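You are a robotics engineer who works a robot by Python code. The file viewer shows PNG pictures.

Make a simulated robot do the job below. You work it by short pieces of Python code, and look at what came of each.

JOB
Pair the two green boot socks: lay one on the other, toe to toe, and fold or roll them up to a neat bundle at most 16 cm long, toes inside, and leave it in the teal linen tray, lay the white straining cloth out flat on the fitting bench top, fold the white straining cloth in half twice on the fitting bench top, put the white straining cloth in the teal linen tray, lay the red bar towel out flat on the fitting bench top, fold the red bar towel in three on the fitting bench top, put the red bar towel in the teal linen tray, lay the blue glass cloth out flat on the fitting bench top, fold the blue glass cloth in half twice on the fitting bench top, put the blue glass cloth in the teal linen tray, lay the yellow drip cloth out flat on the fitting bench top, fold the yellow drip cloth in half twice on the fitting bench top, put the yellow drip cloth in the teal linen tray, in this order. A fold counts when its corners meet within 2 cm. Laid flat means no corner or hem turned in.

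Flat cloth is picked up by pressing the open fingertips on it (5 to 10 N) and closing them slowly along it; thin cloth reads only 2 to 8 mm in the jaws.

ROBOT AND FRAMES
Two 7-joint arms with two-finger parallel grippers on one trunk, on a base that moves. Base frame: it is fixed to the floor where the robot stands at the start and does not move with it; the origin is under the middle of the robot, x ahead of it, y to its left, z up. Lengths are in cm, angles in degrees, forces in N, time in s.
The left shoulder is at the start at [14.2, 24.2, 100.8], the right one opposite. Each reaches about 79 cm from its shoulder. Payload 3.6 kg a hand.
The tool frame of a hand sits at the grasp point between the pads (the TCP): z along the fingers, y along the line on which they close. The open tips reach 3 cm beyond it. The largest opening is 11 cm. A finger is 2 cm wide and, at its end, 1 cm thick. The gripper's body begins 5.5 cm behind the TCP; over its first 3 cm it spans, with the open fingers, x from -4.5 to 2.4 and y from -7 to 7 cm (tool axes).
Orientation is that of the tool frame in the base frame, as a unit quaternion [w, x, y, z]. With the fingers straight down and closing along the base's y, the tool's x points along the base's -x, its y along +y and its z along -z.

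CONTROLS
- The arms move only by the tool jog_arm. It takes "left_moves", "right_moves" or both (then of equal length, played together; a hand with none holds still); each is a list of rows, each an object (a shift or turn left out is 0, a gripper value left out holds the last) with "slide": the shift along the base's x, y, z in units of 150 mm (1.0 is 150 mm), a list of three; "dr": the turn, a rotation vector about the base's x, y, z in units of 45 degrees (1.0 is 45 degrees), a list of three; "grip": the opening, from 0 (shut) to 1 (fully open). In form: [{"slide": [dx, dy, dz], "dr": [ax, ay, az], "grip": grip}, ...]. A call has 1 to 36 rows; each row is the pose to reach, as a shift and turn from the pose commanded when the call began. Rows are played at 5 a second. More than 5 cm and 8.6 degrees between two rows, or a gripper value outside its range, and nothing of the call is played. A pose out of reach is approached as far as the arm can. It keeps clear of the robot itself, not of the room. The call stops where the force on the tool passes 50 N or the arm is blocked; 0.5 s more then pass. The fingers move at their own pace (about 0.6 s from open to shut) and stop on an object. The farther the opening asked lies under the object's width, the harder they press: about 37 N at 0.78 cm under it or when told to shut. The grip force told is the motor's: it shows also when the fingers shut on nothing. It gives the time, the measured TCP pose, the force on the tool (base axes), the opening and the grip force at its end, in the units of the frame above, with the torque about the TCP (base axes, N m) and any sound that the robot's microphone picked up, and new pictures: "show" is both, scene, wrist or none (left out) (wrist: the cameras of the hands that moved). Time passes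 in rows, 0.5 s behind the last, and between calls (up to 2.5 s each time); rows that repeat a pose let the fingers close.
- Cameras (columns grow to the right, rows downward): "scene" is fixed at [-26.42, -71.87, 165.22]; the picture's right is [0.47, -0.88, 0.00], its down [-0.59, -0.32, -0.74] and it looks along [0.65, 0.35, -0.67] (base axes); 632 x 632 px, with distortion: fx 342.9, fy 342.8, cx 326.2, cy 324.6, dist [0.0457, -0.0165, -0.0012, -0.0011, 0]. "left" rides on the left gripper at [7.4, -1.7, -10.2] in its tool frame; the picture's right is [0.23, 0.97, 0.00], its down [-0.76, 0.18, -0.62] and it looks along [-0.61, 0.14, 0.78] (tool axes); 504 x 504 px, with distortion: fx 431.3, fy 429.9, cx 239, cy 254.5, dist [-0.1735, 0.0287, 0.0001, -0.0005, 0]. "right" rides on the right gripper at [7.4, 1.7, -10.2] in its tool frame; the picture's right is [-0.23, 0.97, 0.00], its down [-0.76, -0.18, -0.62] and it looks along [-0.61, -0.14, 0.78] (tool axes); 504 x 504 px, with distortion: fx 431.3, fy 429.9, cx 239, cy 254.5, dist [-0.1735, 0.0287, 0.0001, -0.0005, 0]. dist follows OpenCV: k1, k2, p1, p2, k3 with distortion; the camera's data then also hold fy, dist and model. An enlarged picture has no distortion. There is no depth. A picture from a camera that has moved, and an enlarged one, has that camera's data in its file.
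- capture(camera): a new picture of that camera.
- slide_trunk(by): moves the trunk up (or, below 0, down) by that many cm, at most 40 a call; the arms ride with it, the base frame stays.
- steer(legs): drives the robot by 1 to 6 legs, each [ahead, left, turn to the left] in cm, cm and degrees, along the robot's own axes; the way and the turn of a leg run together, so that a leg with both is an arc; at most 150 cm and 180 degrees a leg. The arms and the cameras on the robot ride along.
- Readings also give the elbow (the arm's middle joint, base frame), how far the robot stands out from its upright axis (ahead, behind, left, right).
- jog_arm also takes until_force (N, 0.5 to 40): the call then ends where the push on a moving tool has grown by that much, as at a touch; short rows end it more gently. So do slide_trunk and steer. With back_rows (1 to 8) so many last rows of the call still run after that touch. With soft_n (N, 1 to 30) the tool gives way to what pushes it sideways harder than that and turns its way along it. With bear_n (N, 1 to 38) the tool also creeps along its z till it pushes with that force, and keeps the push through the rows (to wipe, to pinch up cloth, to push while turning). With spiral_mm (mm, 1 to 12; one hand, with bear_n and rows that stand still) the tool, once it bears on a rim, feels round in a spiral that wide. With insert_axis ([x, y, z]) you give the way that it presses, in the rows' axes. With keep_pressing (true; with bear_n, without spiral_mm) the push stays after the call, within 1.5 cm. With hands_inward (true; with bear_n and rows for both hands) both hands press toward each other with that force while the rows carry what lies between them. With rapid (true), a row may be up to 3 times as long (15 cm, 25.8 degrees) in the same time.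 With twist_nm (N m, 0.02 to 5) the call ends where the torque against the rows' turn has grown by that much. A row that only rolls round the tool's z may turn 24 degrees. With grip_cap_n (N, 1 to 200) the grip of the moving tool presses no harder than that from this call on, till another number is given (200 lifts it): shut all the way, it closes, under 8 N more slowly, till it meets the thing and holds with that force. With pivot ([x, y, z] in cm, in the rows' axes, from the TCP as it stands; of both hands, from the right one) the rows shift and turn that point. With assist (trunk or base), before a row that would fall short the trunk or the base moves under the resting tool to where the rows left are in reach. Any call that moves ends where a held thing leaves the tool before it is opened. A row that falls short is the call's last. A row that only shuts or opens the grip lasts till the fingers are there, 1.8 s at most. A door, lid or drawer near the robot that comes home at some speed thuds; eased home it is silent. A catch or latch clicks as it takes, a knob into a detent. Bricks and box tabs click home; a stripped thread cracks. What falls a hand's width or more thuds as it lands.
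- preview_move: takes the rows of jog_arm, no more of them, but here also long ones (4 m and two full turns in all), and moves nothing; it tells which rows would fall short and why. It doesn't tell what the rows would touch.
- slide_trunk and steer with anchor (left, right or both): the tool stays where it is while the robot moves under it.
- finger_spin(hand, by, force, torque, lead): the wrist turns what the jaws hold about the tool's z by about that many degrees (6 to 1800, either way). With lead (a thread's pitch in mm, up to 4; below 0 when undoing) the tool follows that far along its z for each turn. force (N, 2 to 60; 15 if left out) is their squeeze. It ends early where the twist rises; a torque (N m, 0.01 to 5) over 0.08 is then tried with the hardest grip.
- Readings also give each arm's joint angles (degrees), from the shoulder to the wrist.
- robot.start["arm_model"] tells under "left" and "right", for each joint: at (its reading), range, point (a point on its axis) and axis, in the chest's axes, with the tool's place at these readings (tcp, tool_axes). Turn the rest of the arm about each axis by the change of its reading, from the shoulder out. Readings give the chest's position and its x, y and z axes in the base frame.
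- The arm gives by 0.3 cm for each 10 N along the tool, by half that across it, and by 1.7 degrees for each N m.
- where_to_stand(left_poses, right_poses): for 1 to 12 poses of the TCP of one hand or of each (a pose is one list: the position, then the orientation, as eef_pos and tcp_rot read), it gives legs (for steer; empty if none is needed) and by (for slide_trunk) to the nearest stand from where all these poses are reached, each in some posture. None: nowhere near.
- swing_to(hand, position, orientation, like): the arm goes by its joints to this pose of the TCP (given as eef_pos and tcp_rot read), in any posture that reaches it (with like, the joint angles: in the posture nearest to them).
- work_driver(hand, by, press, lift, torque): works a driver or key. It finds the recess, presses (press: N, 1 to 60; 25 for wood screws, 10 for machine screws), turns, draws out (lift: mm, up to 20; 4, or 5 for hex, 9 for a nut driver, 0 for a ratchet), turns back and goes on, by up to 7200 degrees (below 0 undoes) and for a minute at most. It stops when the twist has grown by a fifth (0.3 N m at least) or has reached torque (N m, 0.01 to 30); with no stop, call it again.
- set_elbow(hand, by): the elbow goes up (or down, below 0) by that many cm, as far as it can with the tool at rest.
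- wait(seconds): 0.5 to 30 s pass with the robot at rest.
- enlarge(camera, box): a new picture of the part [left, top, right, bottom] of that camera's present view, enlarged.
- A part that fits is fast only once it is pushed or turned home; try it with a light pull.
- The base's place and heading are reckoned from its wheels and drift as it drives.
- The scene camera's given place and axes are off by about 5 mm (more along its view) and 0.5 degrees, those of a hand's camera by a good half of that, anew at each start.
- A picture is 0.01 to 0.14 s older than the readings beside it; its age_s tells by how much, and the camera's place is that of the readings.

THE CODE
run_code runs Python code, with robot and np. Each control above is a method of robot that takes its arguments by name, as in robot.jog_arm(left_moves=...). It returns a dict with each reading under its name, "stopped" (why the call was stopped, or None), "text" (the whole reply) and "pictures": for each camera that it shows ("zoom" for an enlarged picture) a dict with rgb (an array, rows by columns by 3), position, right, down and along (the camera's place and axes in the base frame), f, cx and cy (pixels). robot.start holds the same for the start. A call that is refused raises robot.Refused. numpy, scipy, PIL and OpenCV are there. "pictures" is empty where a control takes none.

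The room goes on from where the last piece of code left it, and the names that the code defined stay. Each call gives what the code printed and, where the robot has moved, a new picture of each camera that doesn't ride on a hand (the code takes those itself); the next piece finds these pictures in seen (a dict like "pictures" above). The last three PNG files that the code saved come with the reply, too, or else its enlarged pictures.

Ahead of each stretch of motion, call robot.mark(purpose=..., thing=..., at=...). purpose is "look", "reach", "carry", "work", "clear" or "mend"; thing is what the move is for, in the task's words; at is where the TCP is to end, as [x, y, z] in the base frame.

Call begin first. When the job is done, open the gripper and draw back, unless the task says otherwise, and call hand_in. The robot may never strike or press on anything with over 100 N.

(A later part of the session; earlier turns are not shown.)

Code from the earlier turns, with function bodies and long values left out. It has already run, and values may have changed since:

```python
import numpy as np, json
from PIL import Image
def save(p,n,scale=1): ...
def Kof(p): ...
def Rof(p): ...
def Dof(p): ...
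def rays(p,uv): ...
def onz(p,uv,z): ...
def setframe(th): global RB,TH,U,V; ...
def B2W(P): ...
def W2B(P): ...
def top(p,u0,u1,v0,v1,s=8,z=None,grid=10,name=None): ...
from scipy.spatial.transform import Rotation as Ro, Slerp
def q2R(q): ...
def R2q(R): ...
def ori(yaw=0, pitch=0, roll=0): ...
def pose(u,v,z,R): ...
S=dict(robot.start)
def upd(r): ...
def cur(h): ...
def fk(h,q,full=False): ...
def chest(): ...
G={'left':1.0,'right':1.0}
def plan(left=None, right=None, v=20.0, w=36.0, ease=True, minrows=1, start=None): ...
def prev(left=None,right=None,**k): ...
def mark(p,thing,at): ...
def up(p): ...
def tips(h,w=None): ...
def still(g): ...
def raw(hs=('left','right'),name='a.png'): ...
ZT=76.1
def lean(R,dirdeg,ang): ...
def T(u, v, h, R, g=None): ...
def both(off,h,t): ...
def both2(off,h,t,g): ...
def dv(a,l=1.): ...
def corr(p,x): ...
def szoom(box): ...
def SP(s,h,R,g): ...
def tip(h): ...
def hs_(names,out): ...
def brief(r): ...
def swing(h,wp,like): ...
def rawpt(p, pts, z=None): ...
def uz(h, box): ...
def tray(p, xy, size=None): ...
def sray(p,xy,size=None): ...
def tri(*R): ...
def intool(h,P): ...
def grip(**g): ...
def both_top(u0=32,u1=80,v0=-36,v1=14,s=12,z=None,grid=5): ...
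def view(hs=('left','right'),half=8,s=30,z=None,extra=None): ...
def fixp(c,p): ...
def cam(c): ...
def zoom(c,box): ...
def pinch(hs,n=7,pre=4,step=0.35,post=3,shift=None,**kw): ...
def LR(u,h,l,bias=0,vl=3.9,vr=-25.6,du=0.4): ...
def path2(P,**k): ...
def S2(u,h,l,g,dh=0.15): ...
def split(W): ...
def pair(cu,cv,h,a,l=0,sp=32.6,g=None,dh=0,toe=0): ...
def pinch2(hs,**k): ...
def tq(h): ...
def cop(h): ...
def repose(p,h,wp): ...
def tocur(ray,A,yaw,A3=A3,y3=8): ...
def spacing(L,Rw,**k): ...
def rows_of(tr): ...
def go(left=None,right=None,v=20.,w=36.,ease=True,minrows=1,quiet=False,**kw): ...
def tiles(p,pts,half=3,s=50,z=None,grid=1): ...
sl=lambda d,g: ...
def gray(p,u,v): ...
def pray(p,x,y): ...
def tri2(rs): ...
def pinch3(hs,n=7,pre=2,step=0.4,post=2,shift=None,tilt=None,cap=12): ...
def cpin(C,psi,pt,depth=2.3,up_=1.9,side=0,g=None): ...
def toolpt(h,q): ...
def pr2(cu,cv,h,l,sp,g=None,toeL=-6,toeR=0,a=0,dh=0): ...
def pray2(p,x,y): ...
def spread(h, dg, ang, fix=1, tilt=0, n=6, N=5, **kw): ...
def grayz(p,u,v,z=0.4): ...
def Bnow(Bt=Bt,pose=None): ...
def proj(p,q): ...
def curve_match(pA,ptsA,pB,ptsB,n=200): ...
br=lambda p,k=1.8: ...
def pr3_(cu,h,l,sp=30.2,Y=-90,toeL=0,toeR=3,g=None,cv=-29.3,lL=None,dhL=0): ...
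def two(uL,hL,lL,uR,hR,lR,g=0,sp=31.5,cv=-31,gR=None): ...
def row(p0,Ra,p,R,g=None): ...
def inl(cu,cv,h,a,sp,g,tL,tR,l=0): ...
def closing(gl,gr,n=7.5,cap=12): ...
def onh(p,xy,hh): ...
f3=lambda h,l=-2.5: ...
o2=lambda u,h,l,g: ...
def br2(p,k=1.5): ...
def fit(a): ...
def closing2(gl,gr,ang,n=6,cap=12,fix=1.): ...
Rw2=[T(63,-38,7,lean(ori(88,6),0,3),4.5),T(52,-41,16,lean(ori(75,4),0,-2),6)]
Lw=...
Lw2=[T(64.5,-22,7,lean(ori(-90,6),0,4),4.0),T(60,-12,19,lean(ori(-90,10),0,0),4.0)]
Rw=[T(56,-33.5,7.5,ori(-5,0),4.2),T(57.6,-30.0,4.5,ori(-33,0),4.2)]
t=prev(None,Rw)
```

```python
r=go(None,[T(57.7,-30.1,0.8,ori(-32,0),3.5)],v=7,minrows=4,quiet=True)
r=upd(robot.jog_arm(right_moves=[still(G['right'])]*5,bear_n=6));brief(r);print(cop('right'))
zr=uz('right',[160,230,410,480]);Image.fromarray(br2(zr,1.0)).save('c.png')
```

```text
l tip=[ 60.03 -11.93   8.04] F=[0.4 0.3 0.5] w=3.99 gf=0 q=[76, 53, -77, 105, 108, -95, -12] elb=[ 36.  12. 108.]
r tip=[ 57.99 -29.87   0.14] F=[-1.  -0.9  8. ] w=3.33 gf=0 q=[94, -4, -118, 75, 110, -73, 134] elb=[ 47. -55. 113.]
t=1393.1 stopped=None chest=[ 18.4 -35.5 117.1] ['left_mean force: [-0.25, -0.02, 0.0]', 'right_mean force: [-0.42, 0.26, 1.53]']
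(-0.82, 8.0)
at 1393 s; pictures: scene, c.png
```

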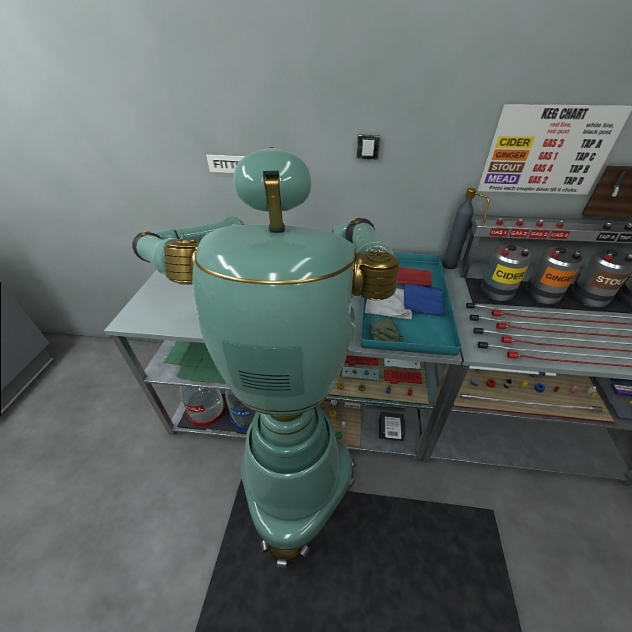

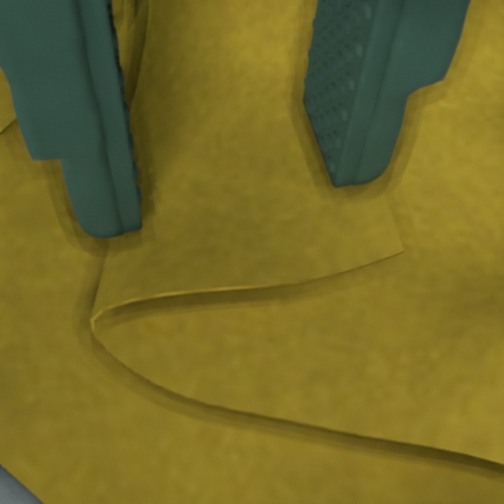

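```python
r=pinch3(('right',),n=6.5,pre=1,shift={'right':dv(58,1.4)})
zr=uz('right',[160,230,410,480]);Image.fromarray(br2(zr,1.0)).save('c.png')
```

```text
l tip=[ 60.13 -11.81   8.13] F=[ 0.7  1.1 -0.1] w=3.99 gf=0 q=[76, 53, -77, 105, 108, -95, -12] elb=[ 36.  12. 108.]
r tip=[ 58.66 -28.73   0.24] F=[-1.2 -0.6  6.1] w=0.00 gf=24 q=[94, -6, -117, 71, 112, -74, 132] elb=[ 47. -54. 112.]
t=1395.9 stopped=None chest=[ 18.4 -35.5 117.1] ['left_mean force: [-0.24, -0.09, -0.12]', 'right_mean force: [-0.58, -0.72, 7.14]']
at 1396 s; pictures: scene, c.png
```

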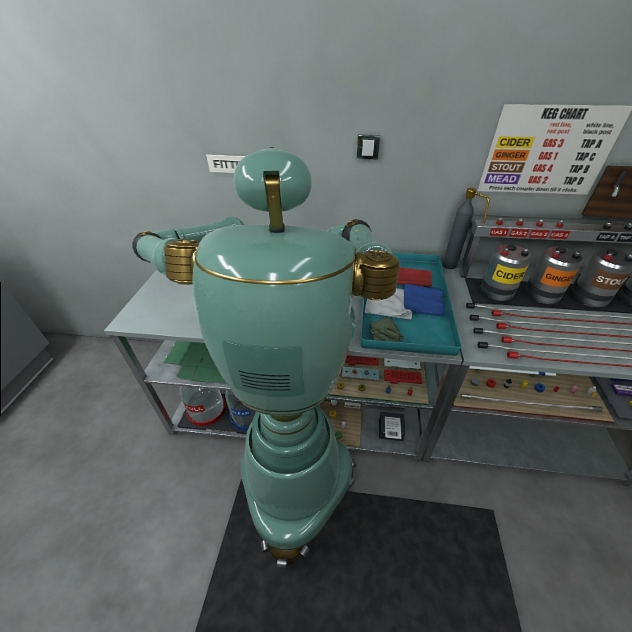

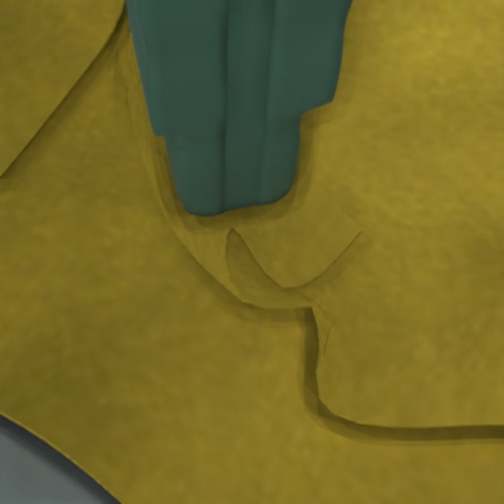

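```python
r=go(None,[T(58.6,-28.8,2.5,ori(-32,0),0.5),T(58,-30,7,ori(-25,0),5)],v=9,grip_cap_n=30)
ps=both_top(44,72,-44,-16,s=17,z=ZT+0.3,grid=2)
zr=uz('right',[60,200,364,504]);Image.fromarray(br2(zr,1.0)).save('c.png')
```

```text
l tip=[ 60.18 -11.8    8.09] F=[-0.8  0.3 -0.9] w=3.99 gf=0 q=[76, 53, -77, 105, 108, -95, -12] elb=[ 36.  12. 108.]
r tip=[ 58.11 -29.82   6.64] F=[-0.1 -0.1  0.6] w=5.01 gf=0 q=[102, -1, -113, 82, 116, -80, 130] elb=[ 48. -56. 117.]
t=1397.3 stopped=None chest=[ 18.5 -35.4 117.2] []
at 1397 s; pictures: scene, a.png, b.png, c.png
```

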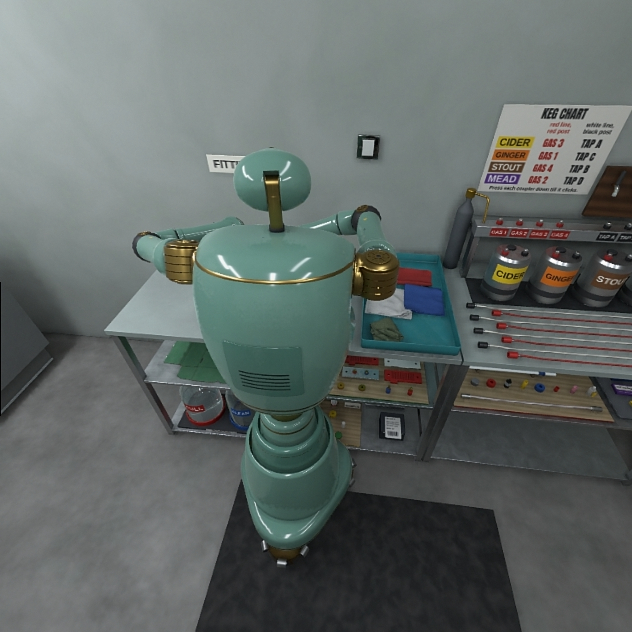

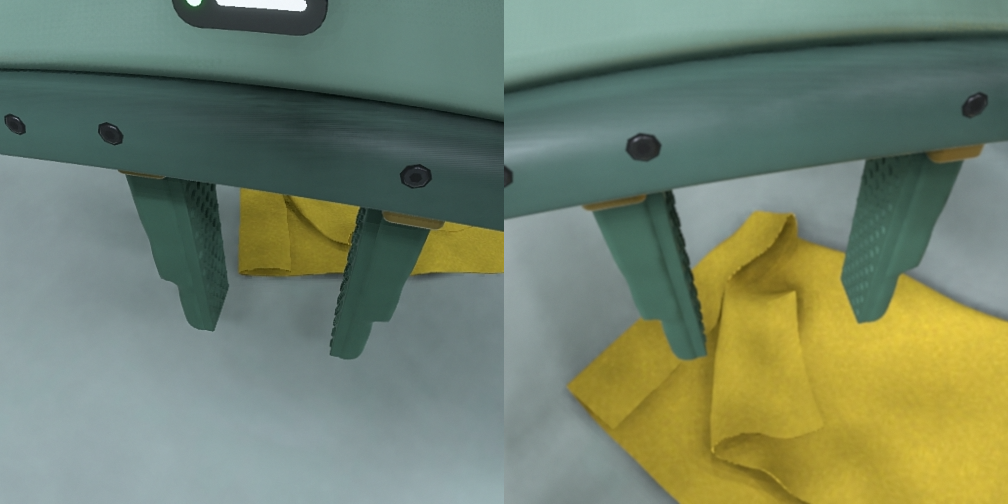

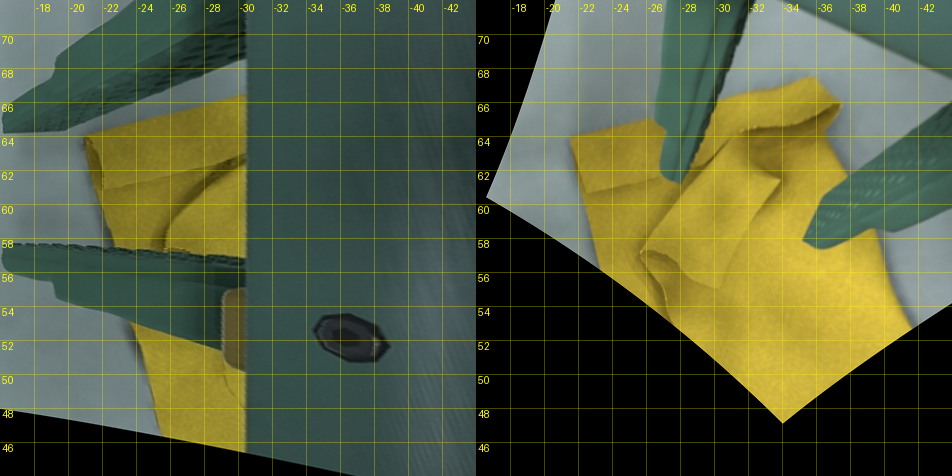

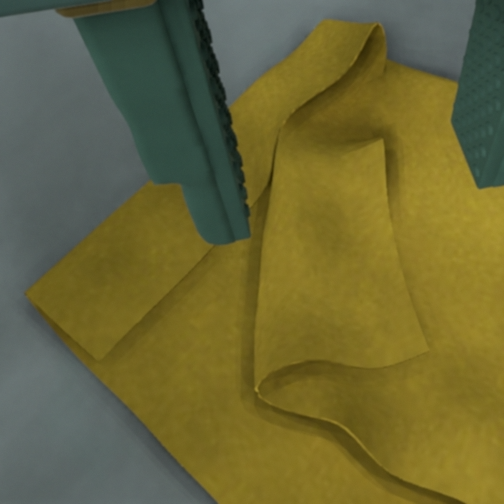

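```python
Rw=[T(58.4,-30.1,5,ori(25,0),4.9),T(58.7,-30.15,2.5,ori(61,0),4.8)]
t=prev(None,Rw)
if 'every' in t:
    r=go(None,Rw,v=10,w=40)
    ps=view(('right',),half=8,z=ZT+0.4,s=34)
```

```text
13 rows: every row is in reach
l tip=[ 60.18 -11.82   8.1 ] F=[0.1 0.5 0.2] w=3.99 gf=0 q=[76, 53, -76, 105, 108, -95, -12] elb=[ 36.  12. 109.]
r tip=[ 58.42 -30.34   2.56] F=[0.6 0.1 0.9] w=4.87 gf=0 q=[89, 1, -104, 78, 107, -88, 45] elb=[ 47. -57. 110.]
t=1400.1 stopped=None chest=[ 18.6 -35.4 116.9] []
at 1400 s; pictures: scene, t.png, a.png, b.png
```

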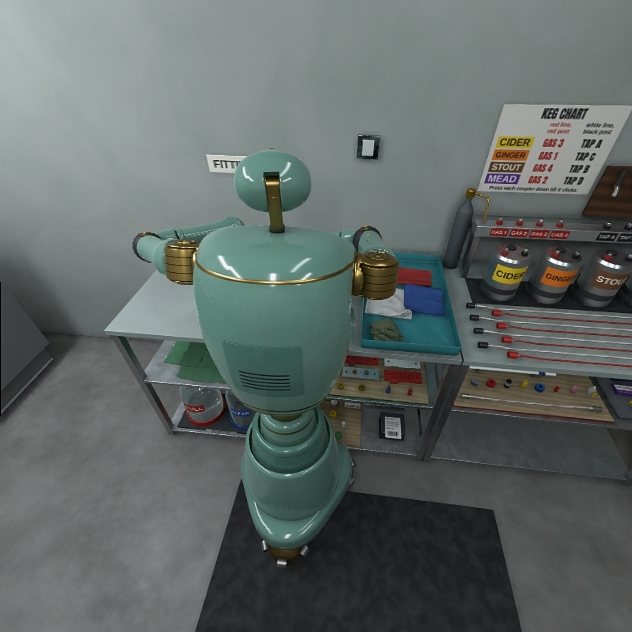

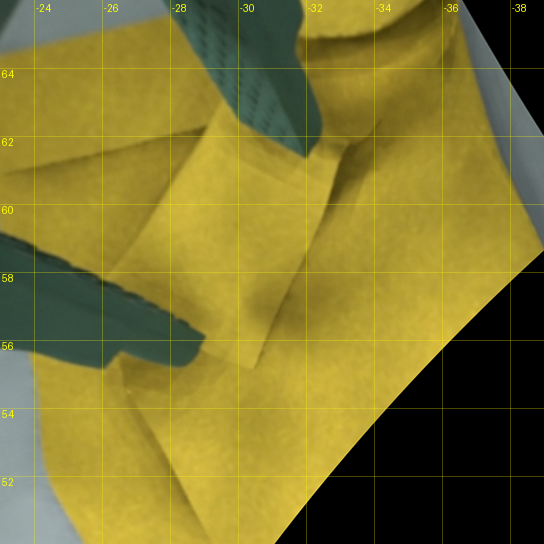

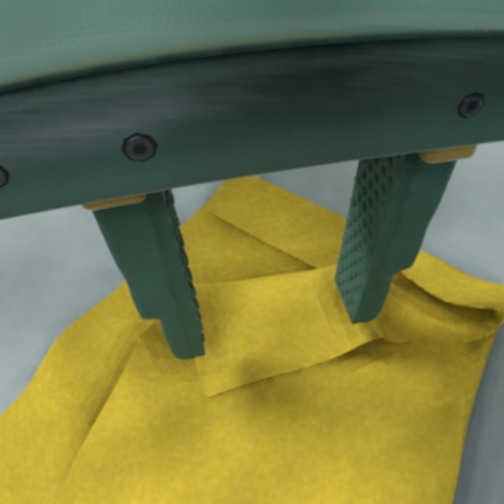

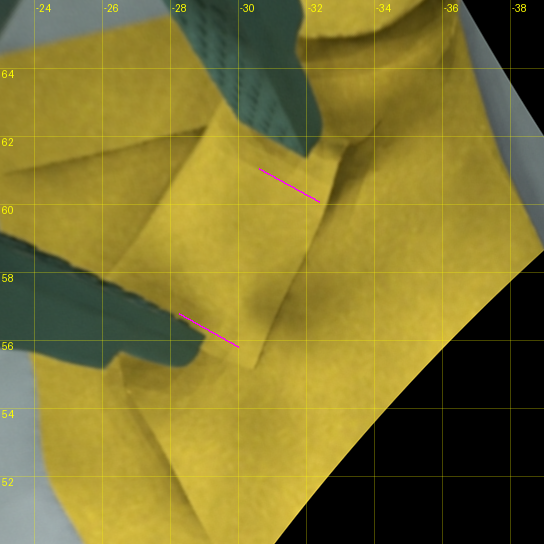

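```python
r=go(None,[T(59.0,-30.1,0.7,ori(63,0),4.8)],v=6,minrows=3,quiet=True)
r=upd(robot.jog_arm(right_moves=[still(G['right'])]*6,bear_n=7));brief(r);print(cop('right'))
zr=uz('right',[150,220,410,480]);Image.fromarray(br2(zr,1.0)).save('c.png')
```

```text
l tip=[ 60.12 -11.84   8.11] F=[ 0.1 -0.1 -0.5] w=3.99 gf=0 q=[76, 53, -76, 105, 108, -95, -12] elb=[ 36.  12. 109.]
r tip=[ 59.17 -30.08   0.13] F=[1.  0.1 5.6] w=4.85 gf=0 q=[86, -1, -104, 73, 104, -86, 40] elb=[ 47. -56. 109.]
t=1402.6 stopped=None chest=[ 18.5 -35.4 116.8] ['left_mean force: [-0.15, 0.04, -0.14]', 'right_mean force: [-0.01, 0.17, 3.11]']
(1.78, 5.6)
at 1403 s; pictures: scene, c.png
```

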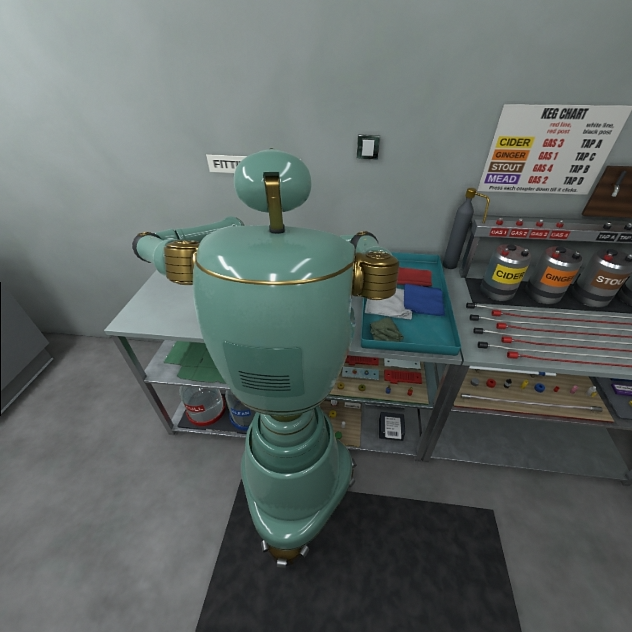

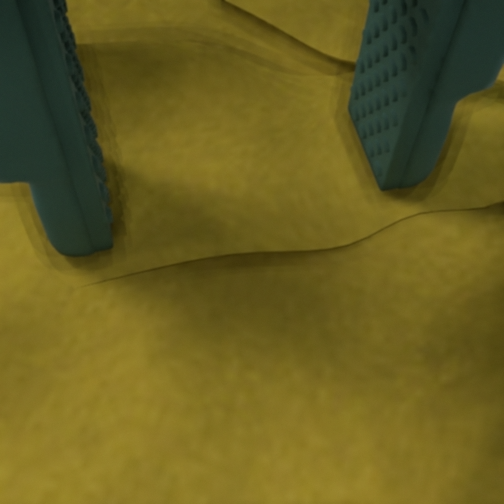

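```python
r=pinch3(('right',),n=7.5,pre=2,tilt={'right':(153,0.6)})
zr=uz('right',[160,230,410,480]);Image.fromarray(br2(zr,1.0)).save('c.png')
```

```text
l tip=[ 60.14 -11.83   8.12] F=[ 0.  -0.4 -0.3] w=3.99 gf=0 q=[76, 53, -76, 105, 108, -95, -12] elb=[ 36.  12. 109.]
r tip=[ 59.28 -30.31   0.07] F=[ 0.3 -0.4  8.4] w=0.21 gf=12 q=[86, 0, -104, 73, 104, -86, 39] elb=[ 47. -56. 108.]
t=1412.0 stopped=None chest=[ 18.5 -35.4 116.8] ['left_mean force: [-0.15, 0.15, 0.37]', 'right_mean force: [0.38, 0.15, 7.29]']
at 1412 s; pictures: scene, c.png
```

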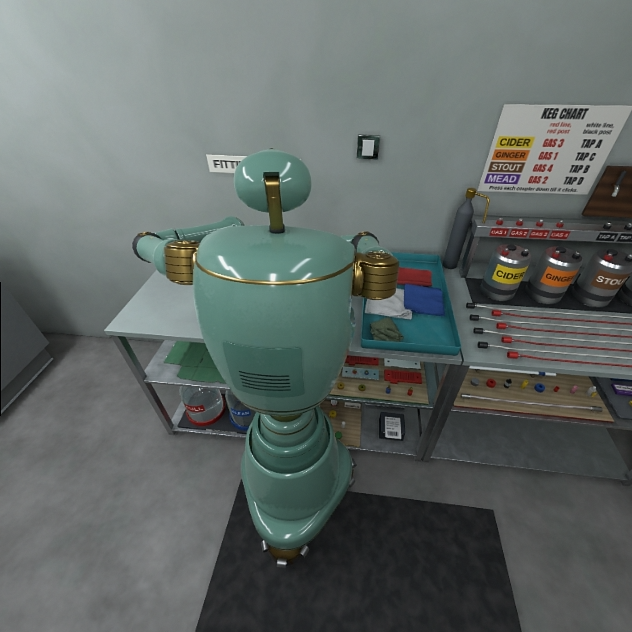

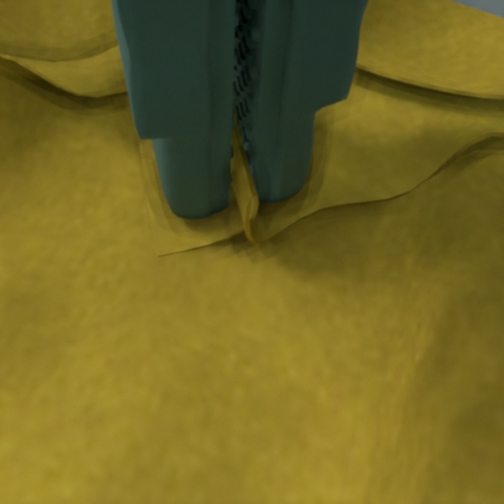

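```python
Rw=[T(59.6,-31,4,ori(72,0),0),T(61.5,-37,8.5,ori(110,0),0),T(65.5,-43,7,ori(150,0),0),T(69,-46,3.5,ori(178,0),0)]
t=prev(None,Rw,w=45)
if 'every' in t:
    mark('mend','open the yellow drip cloth out on the fitting bench top',[69,-46,ZT+6.5])
    Lw=[T(60.5,-13,9,lean(ori(-90,9),0,0),4),T(61,-15,10,ori(-90,8),4),T(62,-18,10,ori(-90,6),4),T(62.5,-21,10,ori(-90,4),4)]
    r=go(Lw,Rw,v=10,w=45)
    ps=both_top(40,78,-54,-14,s=12)
```

```text
16 rows: every row is in reach
l tip=[ 62.18 -20.93   9.99] F=[ 0.7 -0.2 -0.4] w=3.99 gf=0 q=[84, 35, -83, 98, 110, -104, 4] elb=[ 43.   5. 110.]
r tip=[ 68.73 -45.9    3.4 ] F=[ 0.2 -0.1  0.1] w=0.21 gf=12 q=[80, 19, -84, 71, 102, -100, -95] elb=[ 46. -67. 107.]
t=1416.5 stopped=None chest=[ 18.6 -35.4 116.9] []
at 1417 s; pictures: scene, t2.png, a.png, b.png
```

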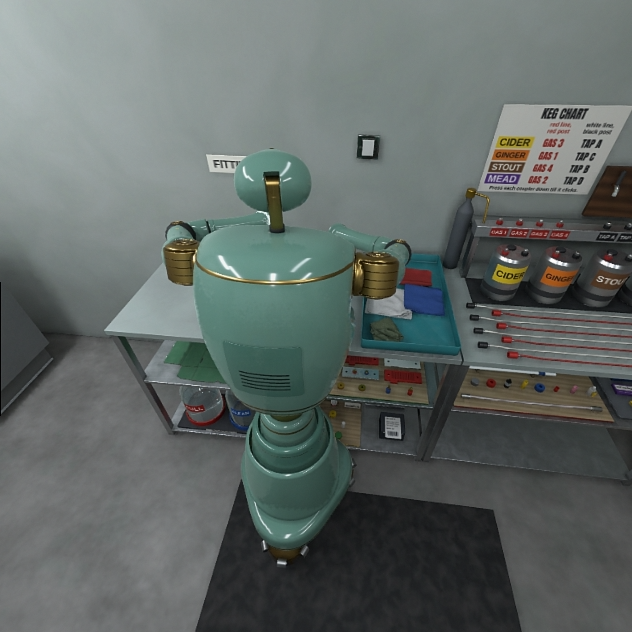

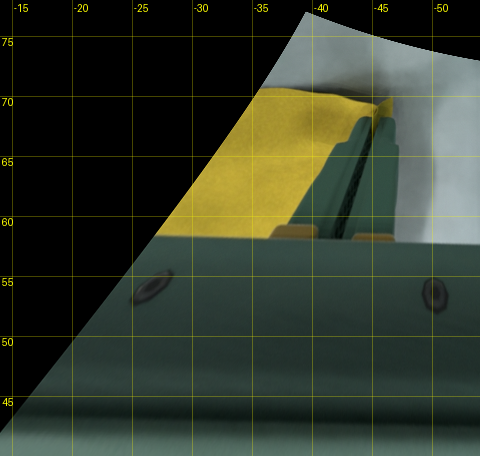

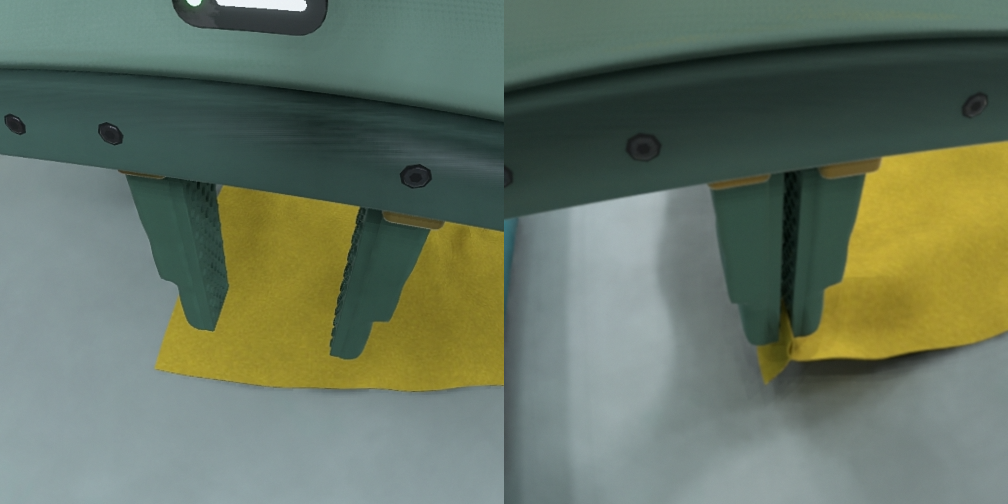

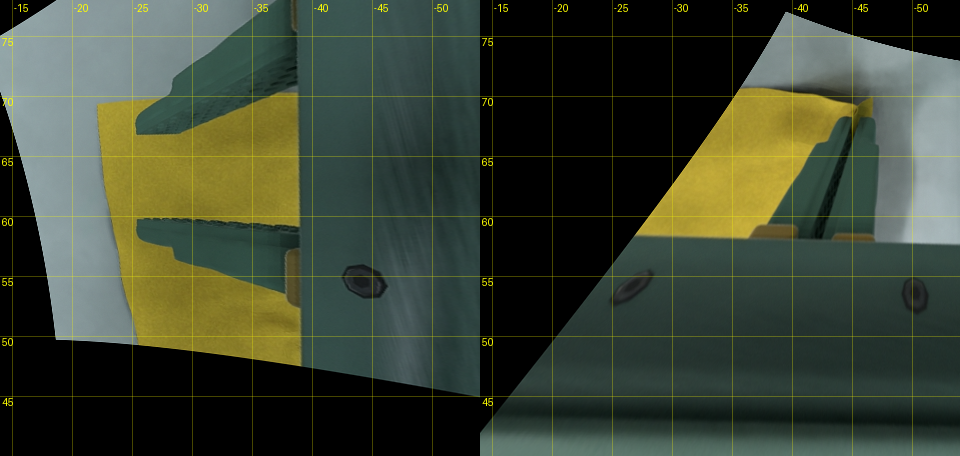

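```python
Rr=ori(184,0)
Rw=[T(70.2,-47.2,2.2,Rr,0),T(70.3,-46.7,1.0,Rr,0),T(70.3,-46.2,0.3,Rr,0)]
t=prev(None,Rw)
if 'every' in t:
    r=go(None,Rw,v=4,minrows=6)
    zr=uz('right',[190,250,390,450]);Image.fromarray(br2(zr,1.2)).save('c.png')
```

```text
3 rows: every row is in reach
l tip=[ 62.2  -20.95  10.  ] F=[-0.2  0.2 -0.7] w=3.99 gf=0 q=[84, 35, -83, 98, 110, -104, 4] elb=[ 43.   5. 110.]
r tip=[ 70.3  -46.07   0.17] F=[ 0.  -0.2 -0.5] w=0.21 gf=12 q=[77, 16, -83, 62, 98, -96, -108] elb=[ 46. -65. 105.]
t=1418.5 stopped=None chest=[ 18.6 -35.5 116.9] []
at 1419 s; pictures: scene, c.png
```

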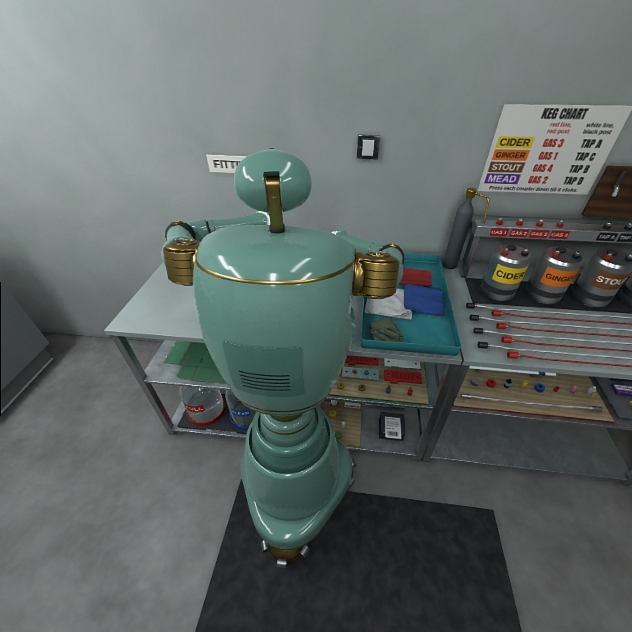

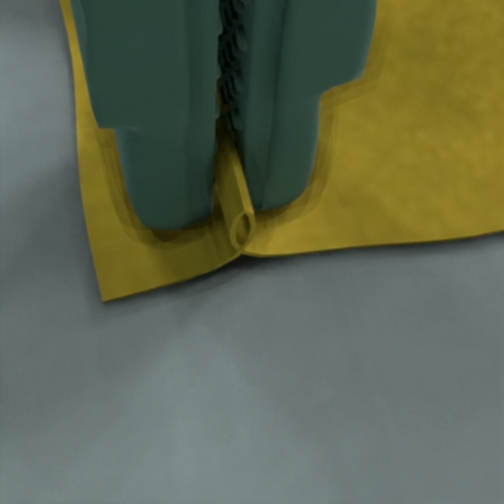

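```python
N=7;e=dv(-86,2.3)
rows=[sl([e[0]*k/N,e[1]*k/N,0],(0.2+4.0*k/N)/11) for k in range(1,N+1)]
r=upd(robot.jog_arm(right_moves=[still(0)]*3+rows,bear_n=6));G['right']=4.2/11
Rw=[T(70.3,-48.4,3,ori(182,0),4.2),T(66,-49,12,ori(140,0),4.5),T(58,-50,20,ori(95,0),5)]
r=go(None,Rw,v=16,w=45)
ps=both_top(34,78,-58,-14,s=11)
```

```text
l tip=[ 62.19 -20.94  10.01] F=[-0.1  0.5 -0.2] w=3.99 gf=0 q=[84, 35, -83, 98, 110, -104, 4] elb=[ 43.   5. 110.]
r tip=[ 57.91 -50.09  19.96] F=[-0.1  0.7  0.4] w=5.00 gf=0 q=[108, 39, -95, 112, 128, -106, 12] elb=[ 43. -77. 120.]
t=1424.7 stopped=None chest=[ 18.6 -35.5 116.9] []
at 1425 s; pictures: scene, t2.png, a.png, b.png
```

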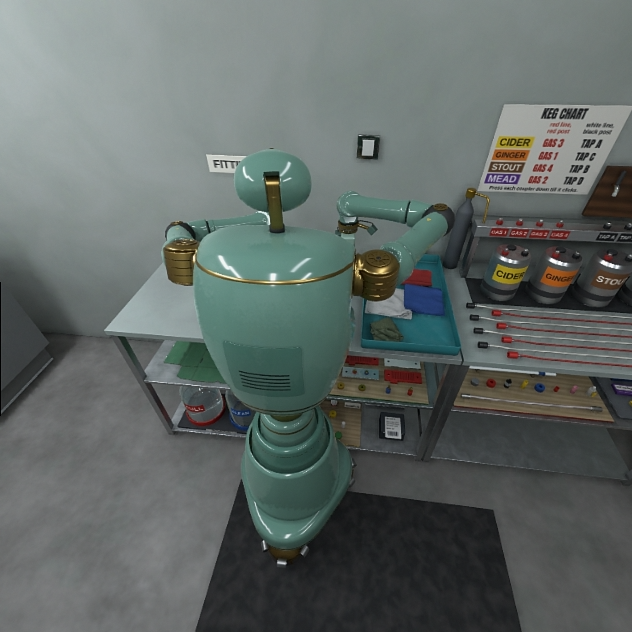

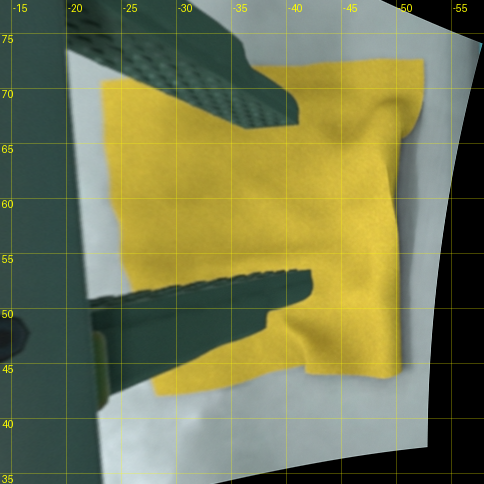

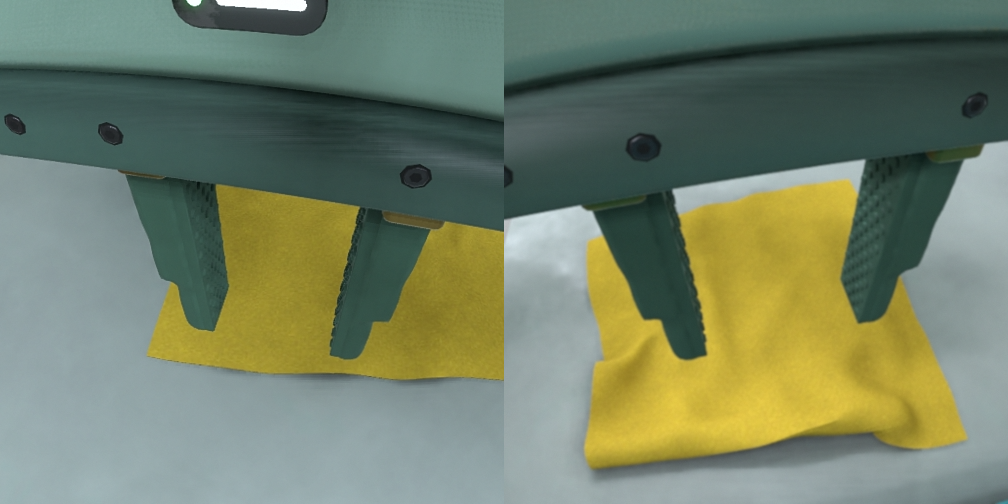

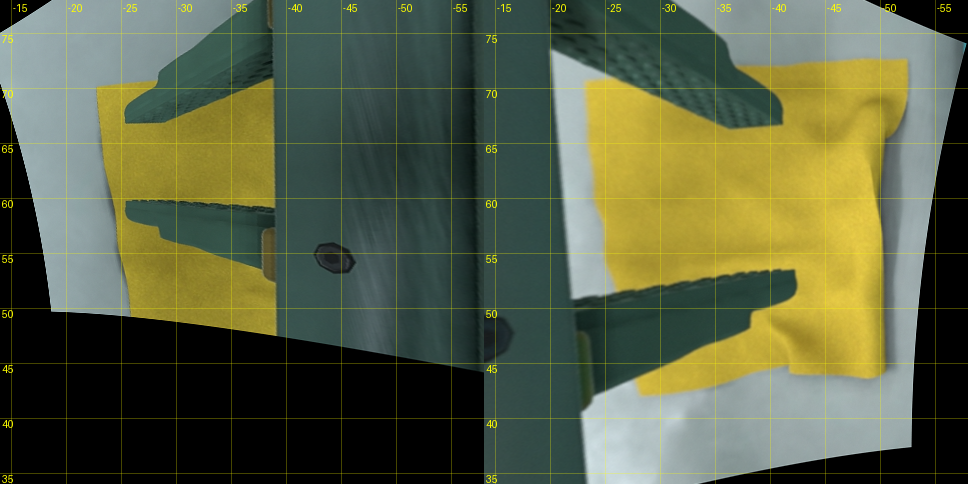

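```python
Lw=[T(66,-24.3,5,ori(-87,0),4.5),T(67.4,-25.0,2.5,ori(-85.5,0),4.5)]
Rw=[T(66.5,-50.2,8,ori(94,0),4.5),T(69.6,-50.3,2.5,ori(93,0),4.5)]
t=prev(Lw,Rw)
if 'every' in t:
    mark('mend','far corners of the yellow drip cloth',[68.5,-37.6,ZT+3])
    r=go(Lw,Rw,v=16)
    ps=view(half=7)
```

```text
7 rows: every row is in reach
l tip=[ 67.45 -25.1    2.37] F=[ 0.3  0.5 -0.4] w=4.50 gf=0 q=[79, 19, -85, 73, 100, -99, -1] elb=[ 45.  -3. 107.]
r tip=[ 69.55 -50.49   2.37] F=[-0.5  0.2 -0.1] w=4.58 gf=0 q=[84, 24, -92, 70, 106, -92, -17] elb=[ 46. -69. 109.]
t=1427.3 stopped=None chest=[ 18.6 -35.5 116.9] []
at 1427 s; pictures: scene, t.png, a.png, b.png
```

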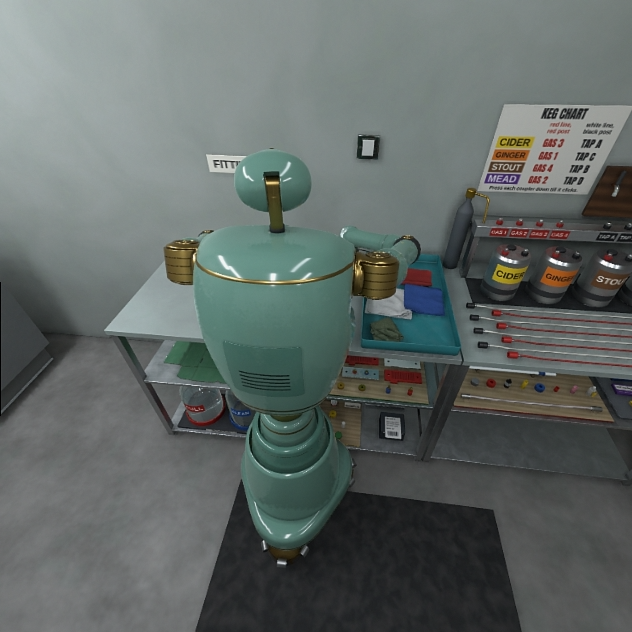

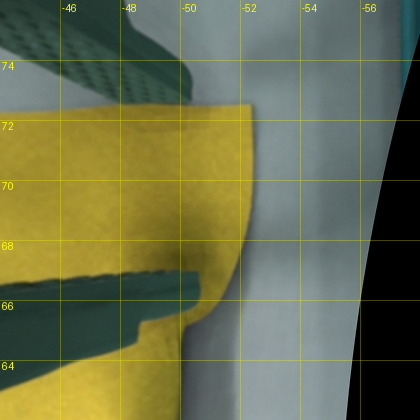

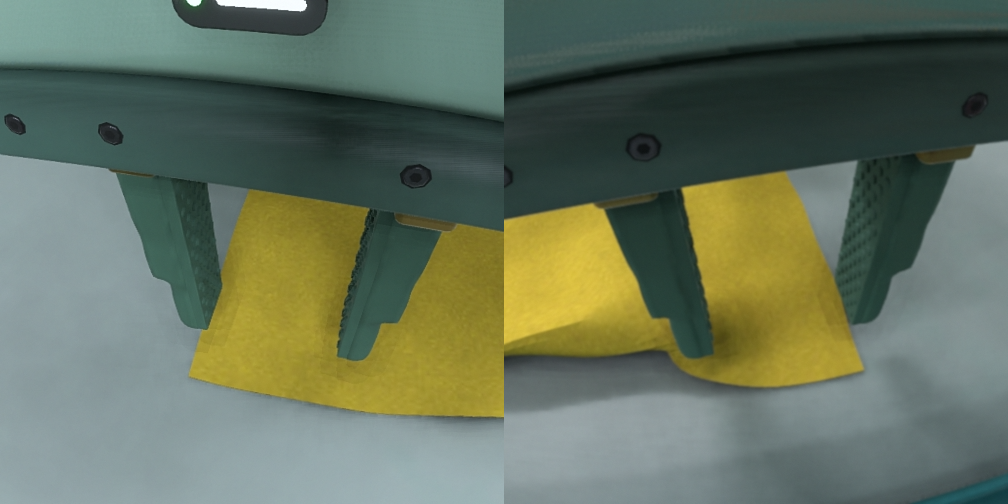

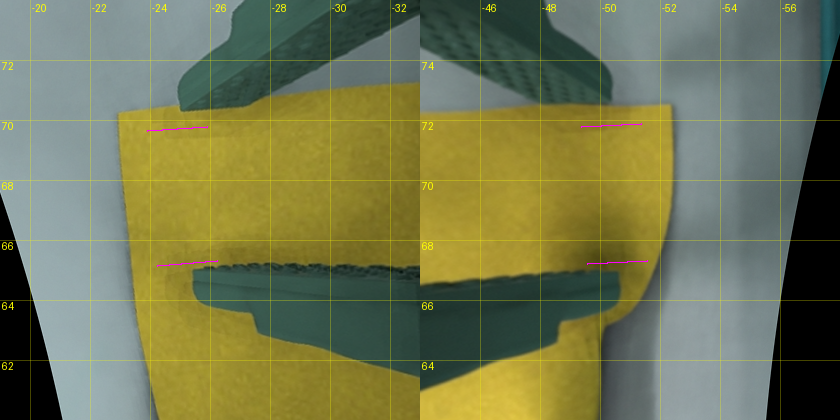

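```python
r=go([T(67.4,-25.0,0.5,ori(-85.5,0),4.5)],[T(69.6,-50.1,0.5,ori(93,0),4.5)],v=7,minrows=3,quiet=True)
r=upd(robot.jog_arm(left_moves=[still(G['left'])]*5,right_moves=[still(G['right'])]*5,bear_n=7));print(cop('left'),cop('right'))
r=pinch3(('left','right'),n=7.5,pre=1)
ps=view(half=7)
```

```text
(2.04, 9.0) (3.57, 6.3)
l tip=[ 67.57 -24.8    0.19] F=[0.7 0.4 7.5] w=0.00 gf=23 q=[77, 18, -84, 70, 98, -96, -4] elb=[ 45.  -4. 105.]
r tip=[ 69.83 -50.05   0.04] F=[-0.1 -0.5  7.3] w=0.00 gf=21 q=[81, 23, -90, 67, 102, -89, -20] elb=[ 45. -68. 107.]
t=1454.9 stopped=None chest=[ 18.5 -35.4 116.9] ['left_mean force: [0.31, 0.33, 7.45]', 'right_mean force: [-0.42, -0.31, 7.45]']
at 1455 s; pictures: scene, t.png, a.png, b.png
```

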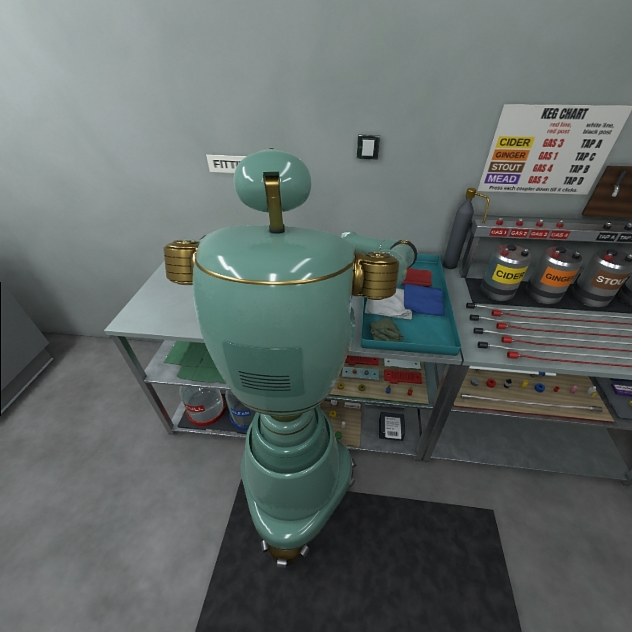

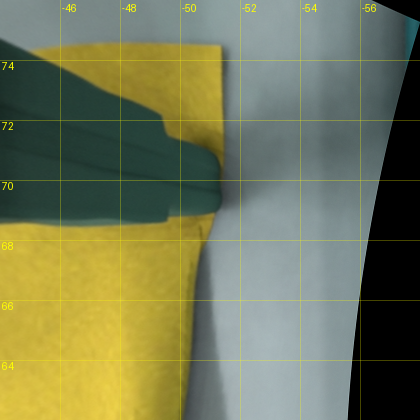

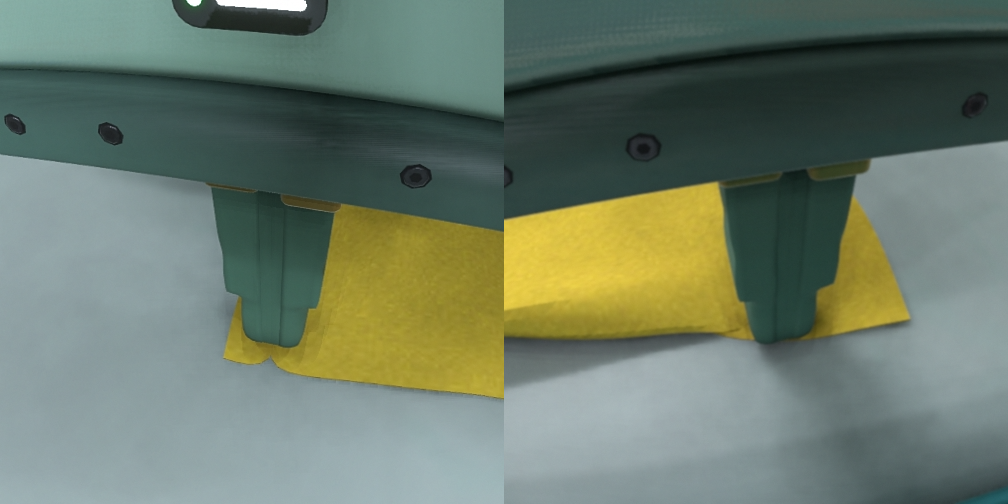

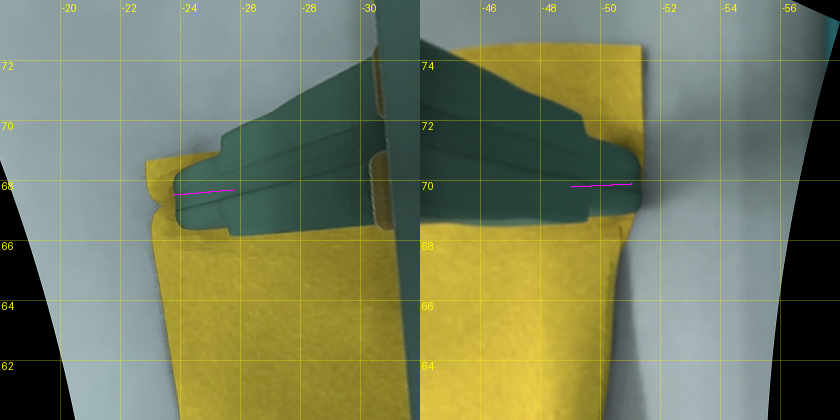

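```python
def balance(hs,n=7.5,it=3,tol=0.9):
    for _ in range(it):
        c={h:cop(h)[0] for h in hs};print(c)
        if all(abs(x)<tol for x in c.values()):return True
        mv={}
        for h in hs:
            y=W2B(cur(h)[1].apply([0,1,0.]));ang=np.degrees(np.arctan2(y[1],y[0]))
            a=0 if abs(c[h])<tol*0.6 else float(np.clip(c[h]*0.25,-0.8,0.8))
            Q=lean(Ro.identity(),ang,a+1e-6);z=cur(h)[1].apply([0,0,3.])
            mv[h+'_moves']=[{'slide':[float(x) for x in (z-Q.apply(z))/15],'dr':[float(x) for x in np.degrees(Q.as_rotvec())/45],'grip':float(G[h])}]*4
        upd(robot.jog_arm(**mv,bear_n=n))
    print({h:cop(h) for h in hs})
Lw=[T(67.4,-24.9,1.5,ori(-85,0),0.3),T(66.3,-25.4,2,ori(-81,0),5),T(65.9,-25.5,0.5,lean(ori(-80,0),10,0.5),5)]
Rw=[T(69.9,-50,1.5,ori(93,0),0.3),T(70.9,-49.4,2,ori(91,0),5),T(71.2,-49.2,0.5,lean(ori(90,0),0,-0.7),5)]
r=go(Lw,Rw,v=4,minrows=8,quiet=True,grip_cap_n=30)
r=upd(robot.jog_arm(left_moves=[still(G['left'])]*6,right_moves=[still(G['right'])]*6,bear_n=7.5));brief(r);print(cop('left'),cop('right'))
ps=view(half=7)
```

```text
l tip=[ 65.89 -25.59  -0.03] F=[0.6 0.2 5.8] w=4.97 gf=0 q=[76, 19, -85, 75, 97, -97, 6] elb=[ 45.  -4. 105.]
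r tip=[ 71.41 -49.28   0.13] F=[-0.9  2.3  8.2] w=5.00 gf=0 q=[81, 18, -90, 59, 103, -91, -20] elb=[ 46. -66. 107.]
t=1458.6 stopped=None chest=[ 18.4 -35.4 116.9] ['left_mean force: [-0.19, -0.05, 6.83]', 'right_mean force: [-0.67, 0.7, 6.51]']
(-1.42, 5.8) (-1.18, 8.2)
at 1459 s; pictures: scene, t.png, a.png, b.png
```

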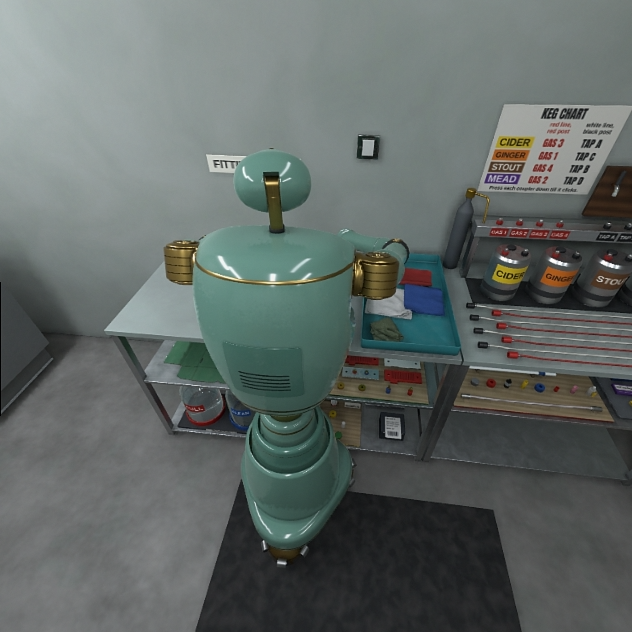

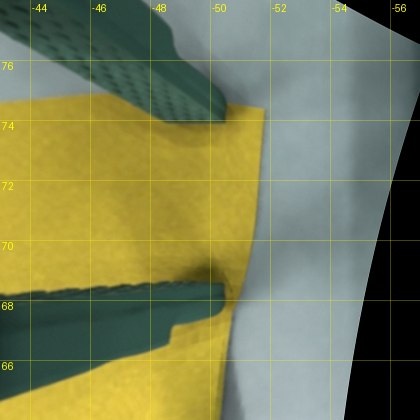

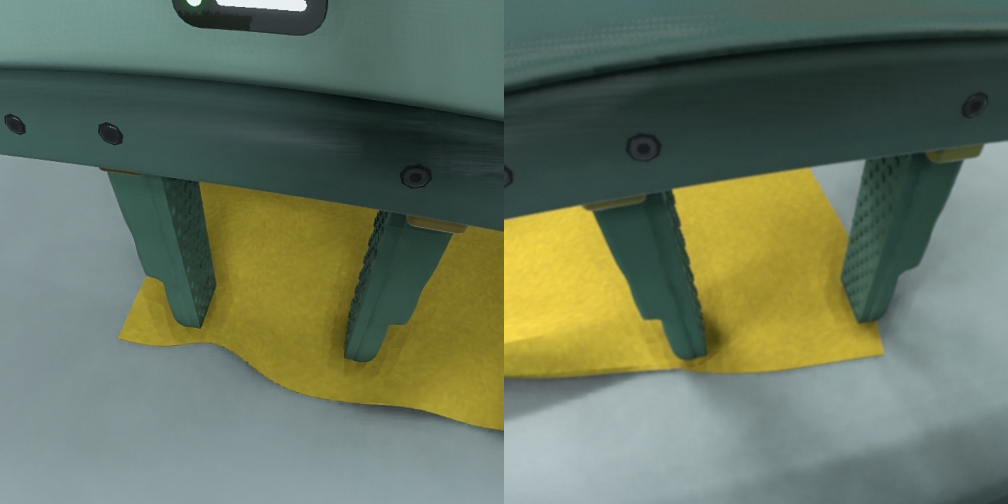

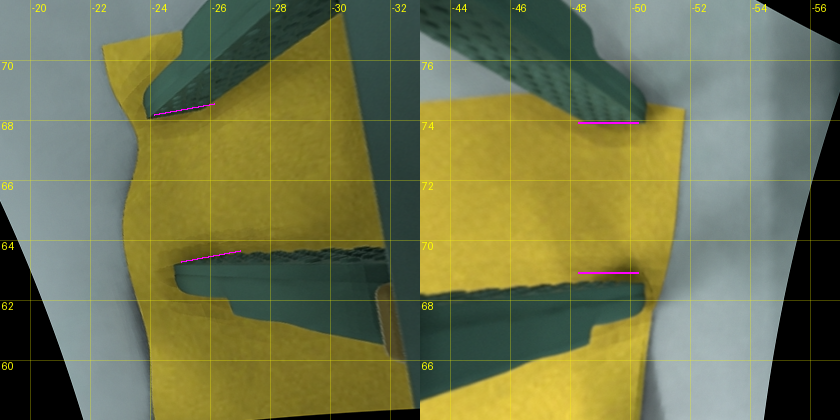

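```python
Lw=[T(66.0,-25.5,1.4,lean(ori(-80,0),10,0.4),5),T(67.4,-25.0,1.4,lean(ori(-81,0),10,0.3),5),T(67.6,-24.9,0.5,lean(ori(-81,0),10,0.25),5)]
r=go(Lw,None,v=5,minrows=5,quiet=True)
r=upd(robot.jog_arm(left_moves=[still(G['left'])]*5,right_moves=[still(G['right'])]*5,bear_n=7.5))
balance(('left','right'),it=2,tol=1.0);brief(S)
ps=view(half=7)
```

```text
{'left': -1.9, 'right': -0.52}
{'left': 0.22, 'right': -1.02}
{'left': (0.37, 7.2), 'right': (0.27, 8.1)}
l tip=[ 67.63 -24.6   -0.04] F=[ 0.8 -0.5  7.2] w=4.95 gf=0 q=[76, 18, -84, 70, 98, -96, 0] elb=[ 45.  -4. 105.]
r tip=[ 71.29 -49.47   0.16] F=[-0.6 -0.2  8.1] w=5.03 gf=0 q=[81, 18, -90, 59, 103, -91, -20] elb=[ 46. -66. 107.]
t=1463.2 stopped=None chest=[ 18.4 -35.4 116.9] ['left_mean force: [0.05, -0.08, 7.88]', 'right_mean force: [-0.51, 0.18, 6.83]']
at 1463 s; pictures: scene, t.png, a.png, b.png
```

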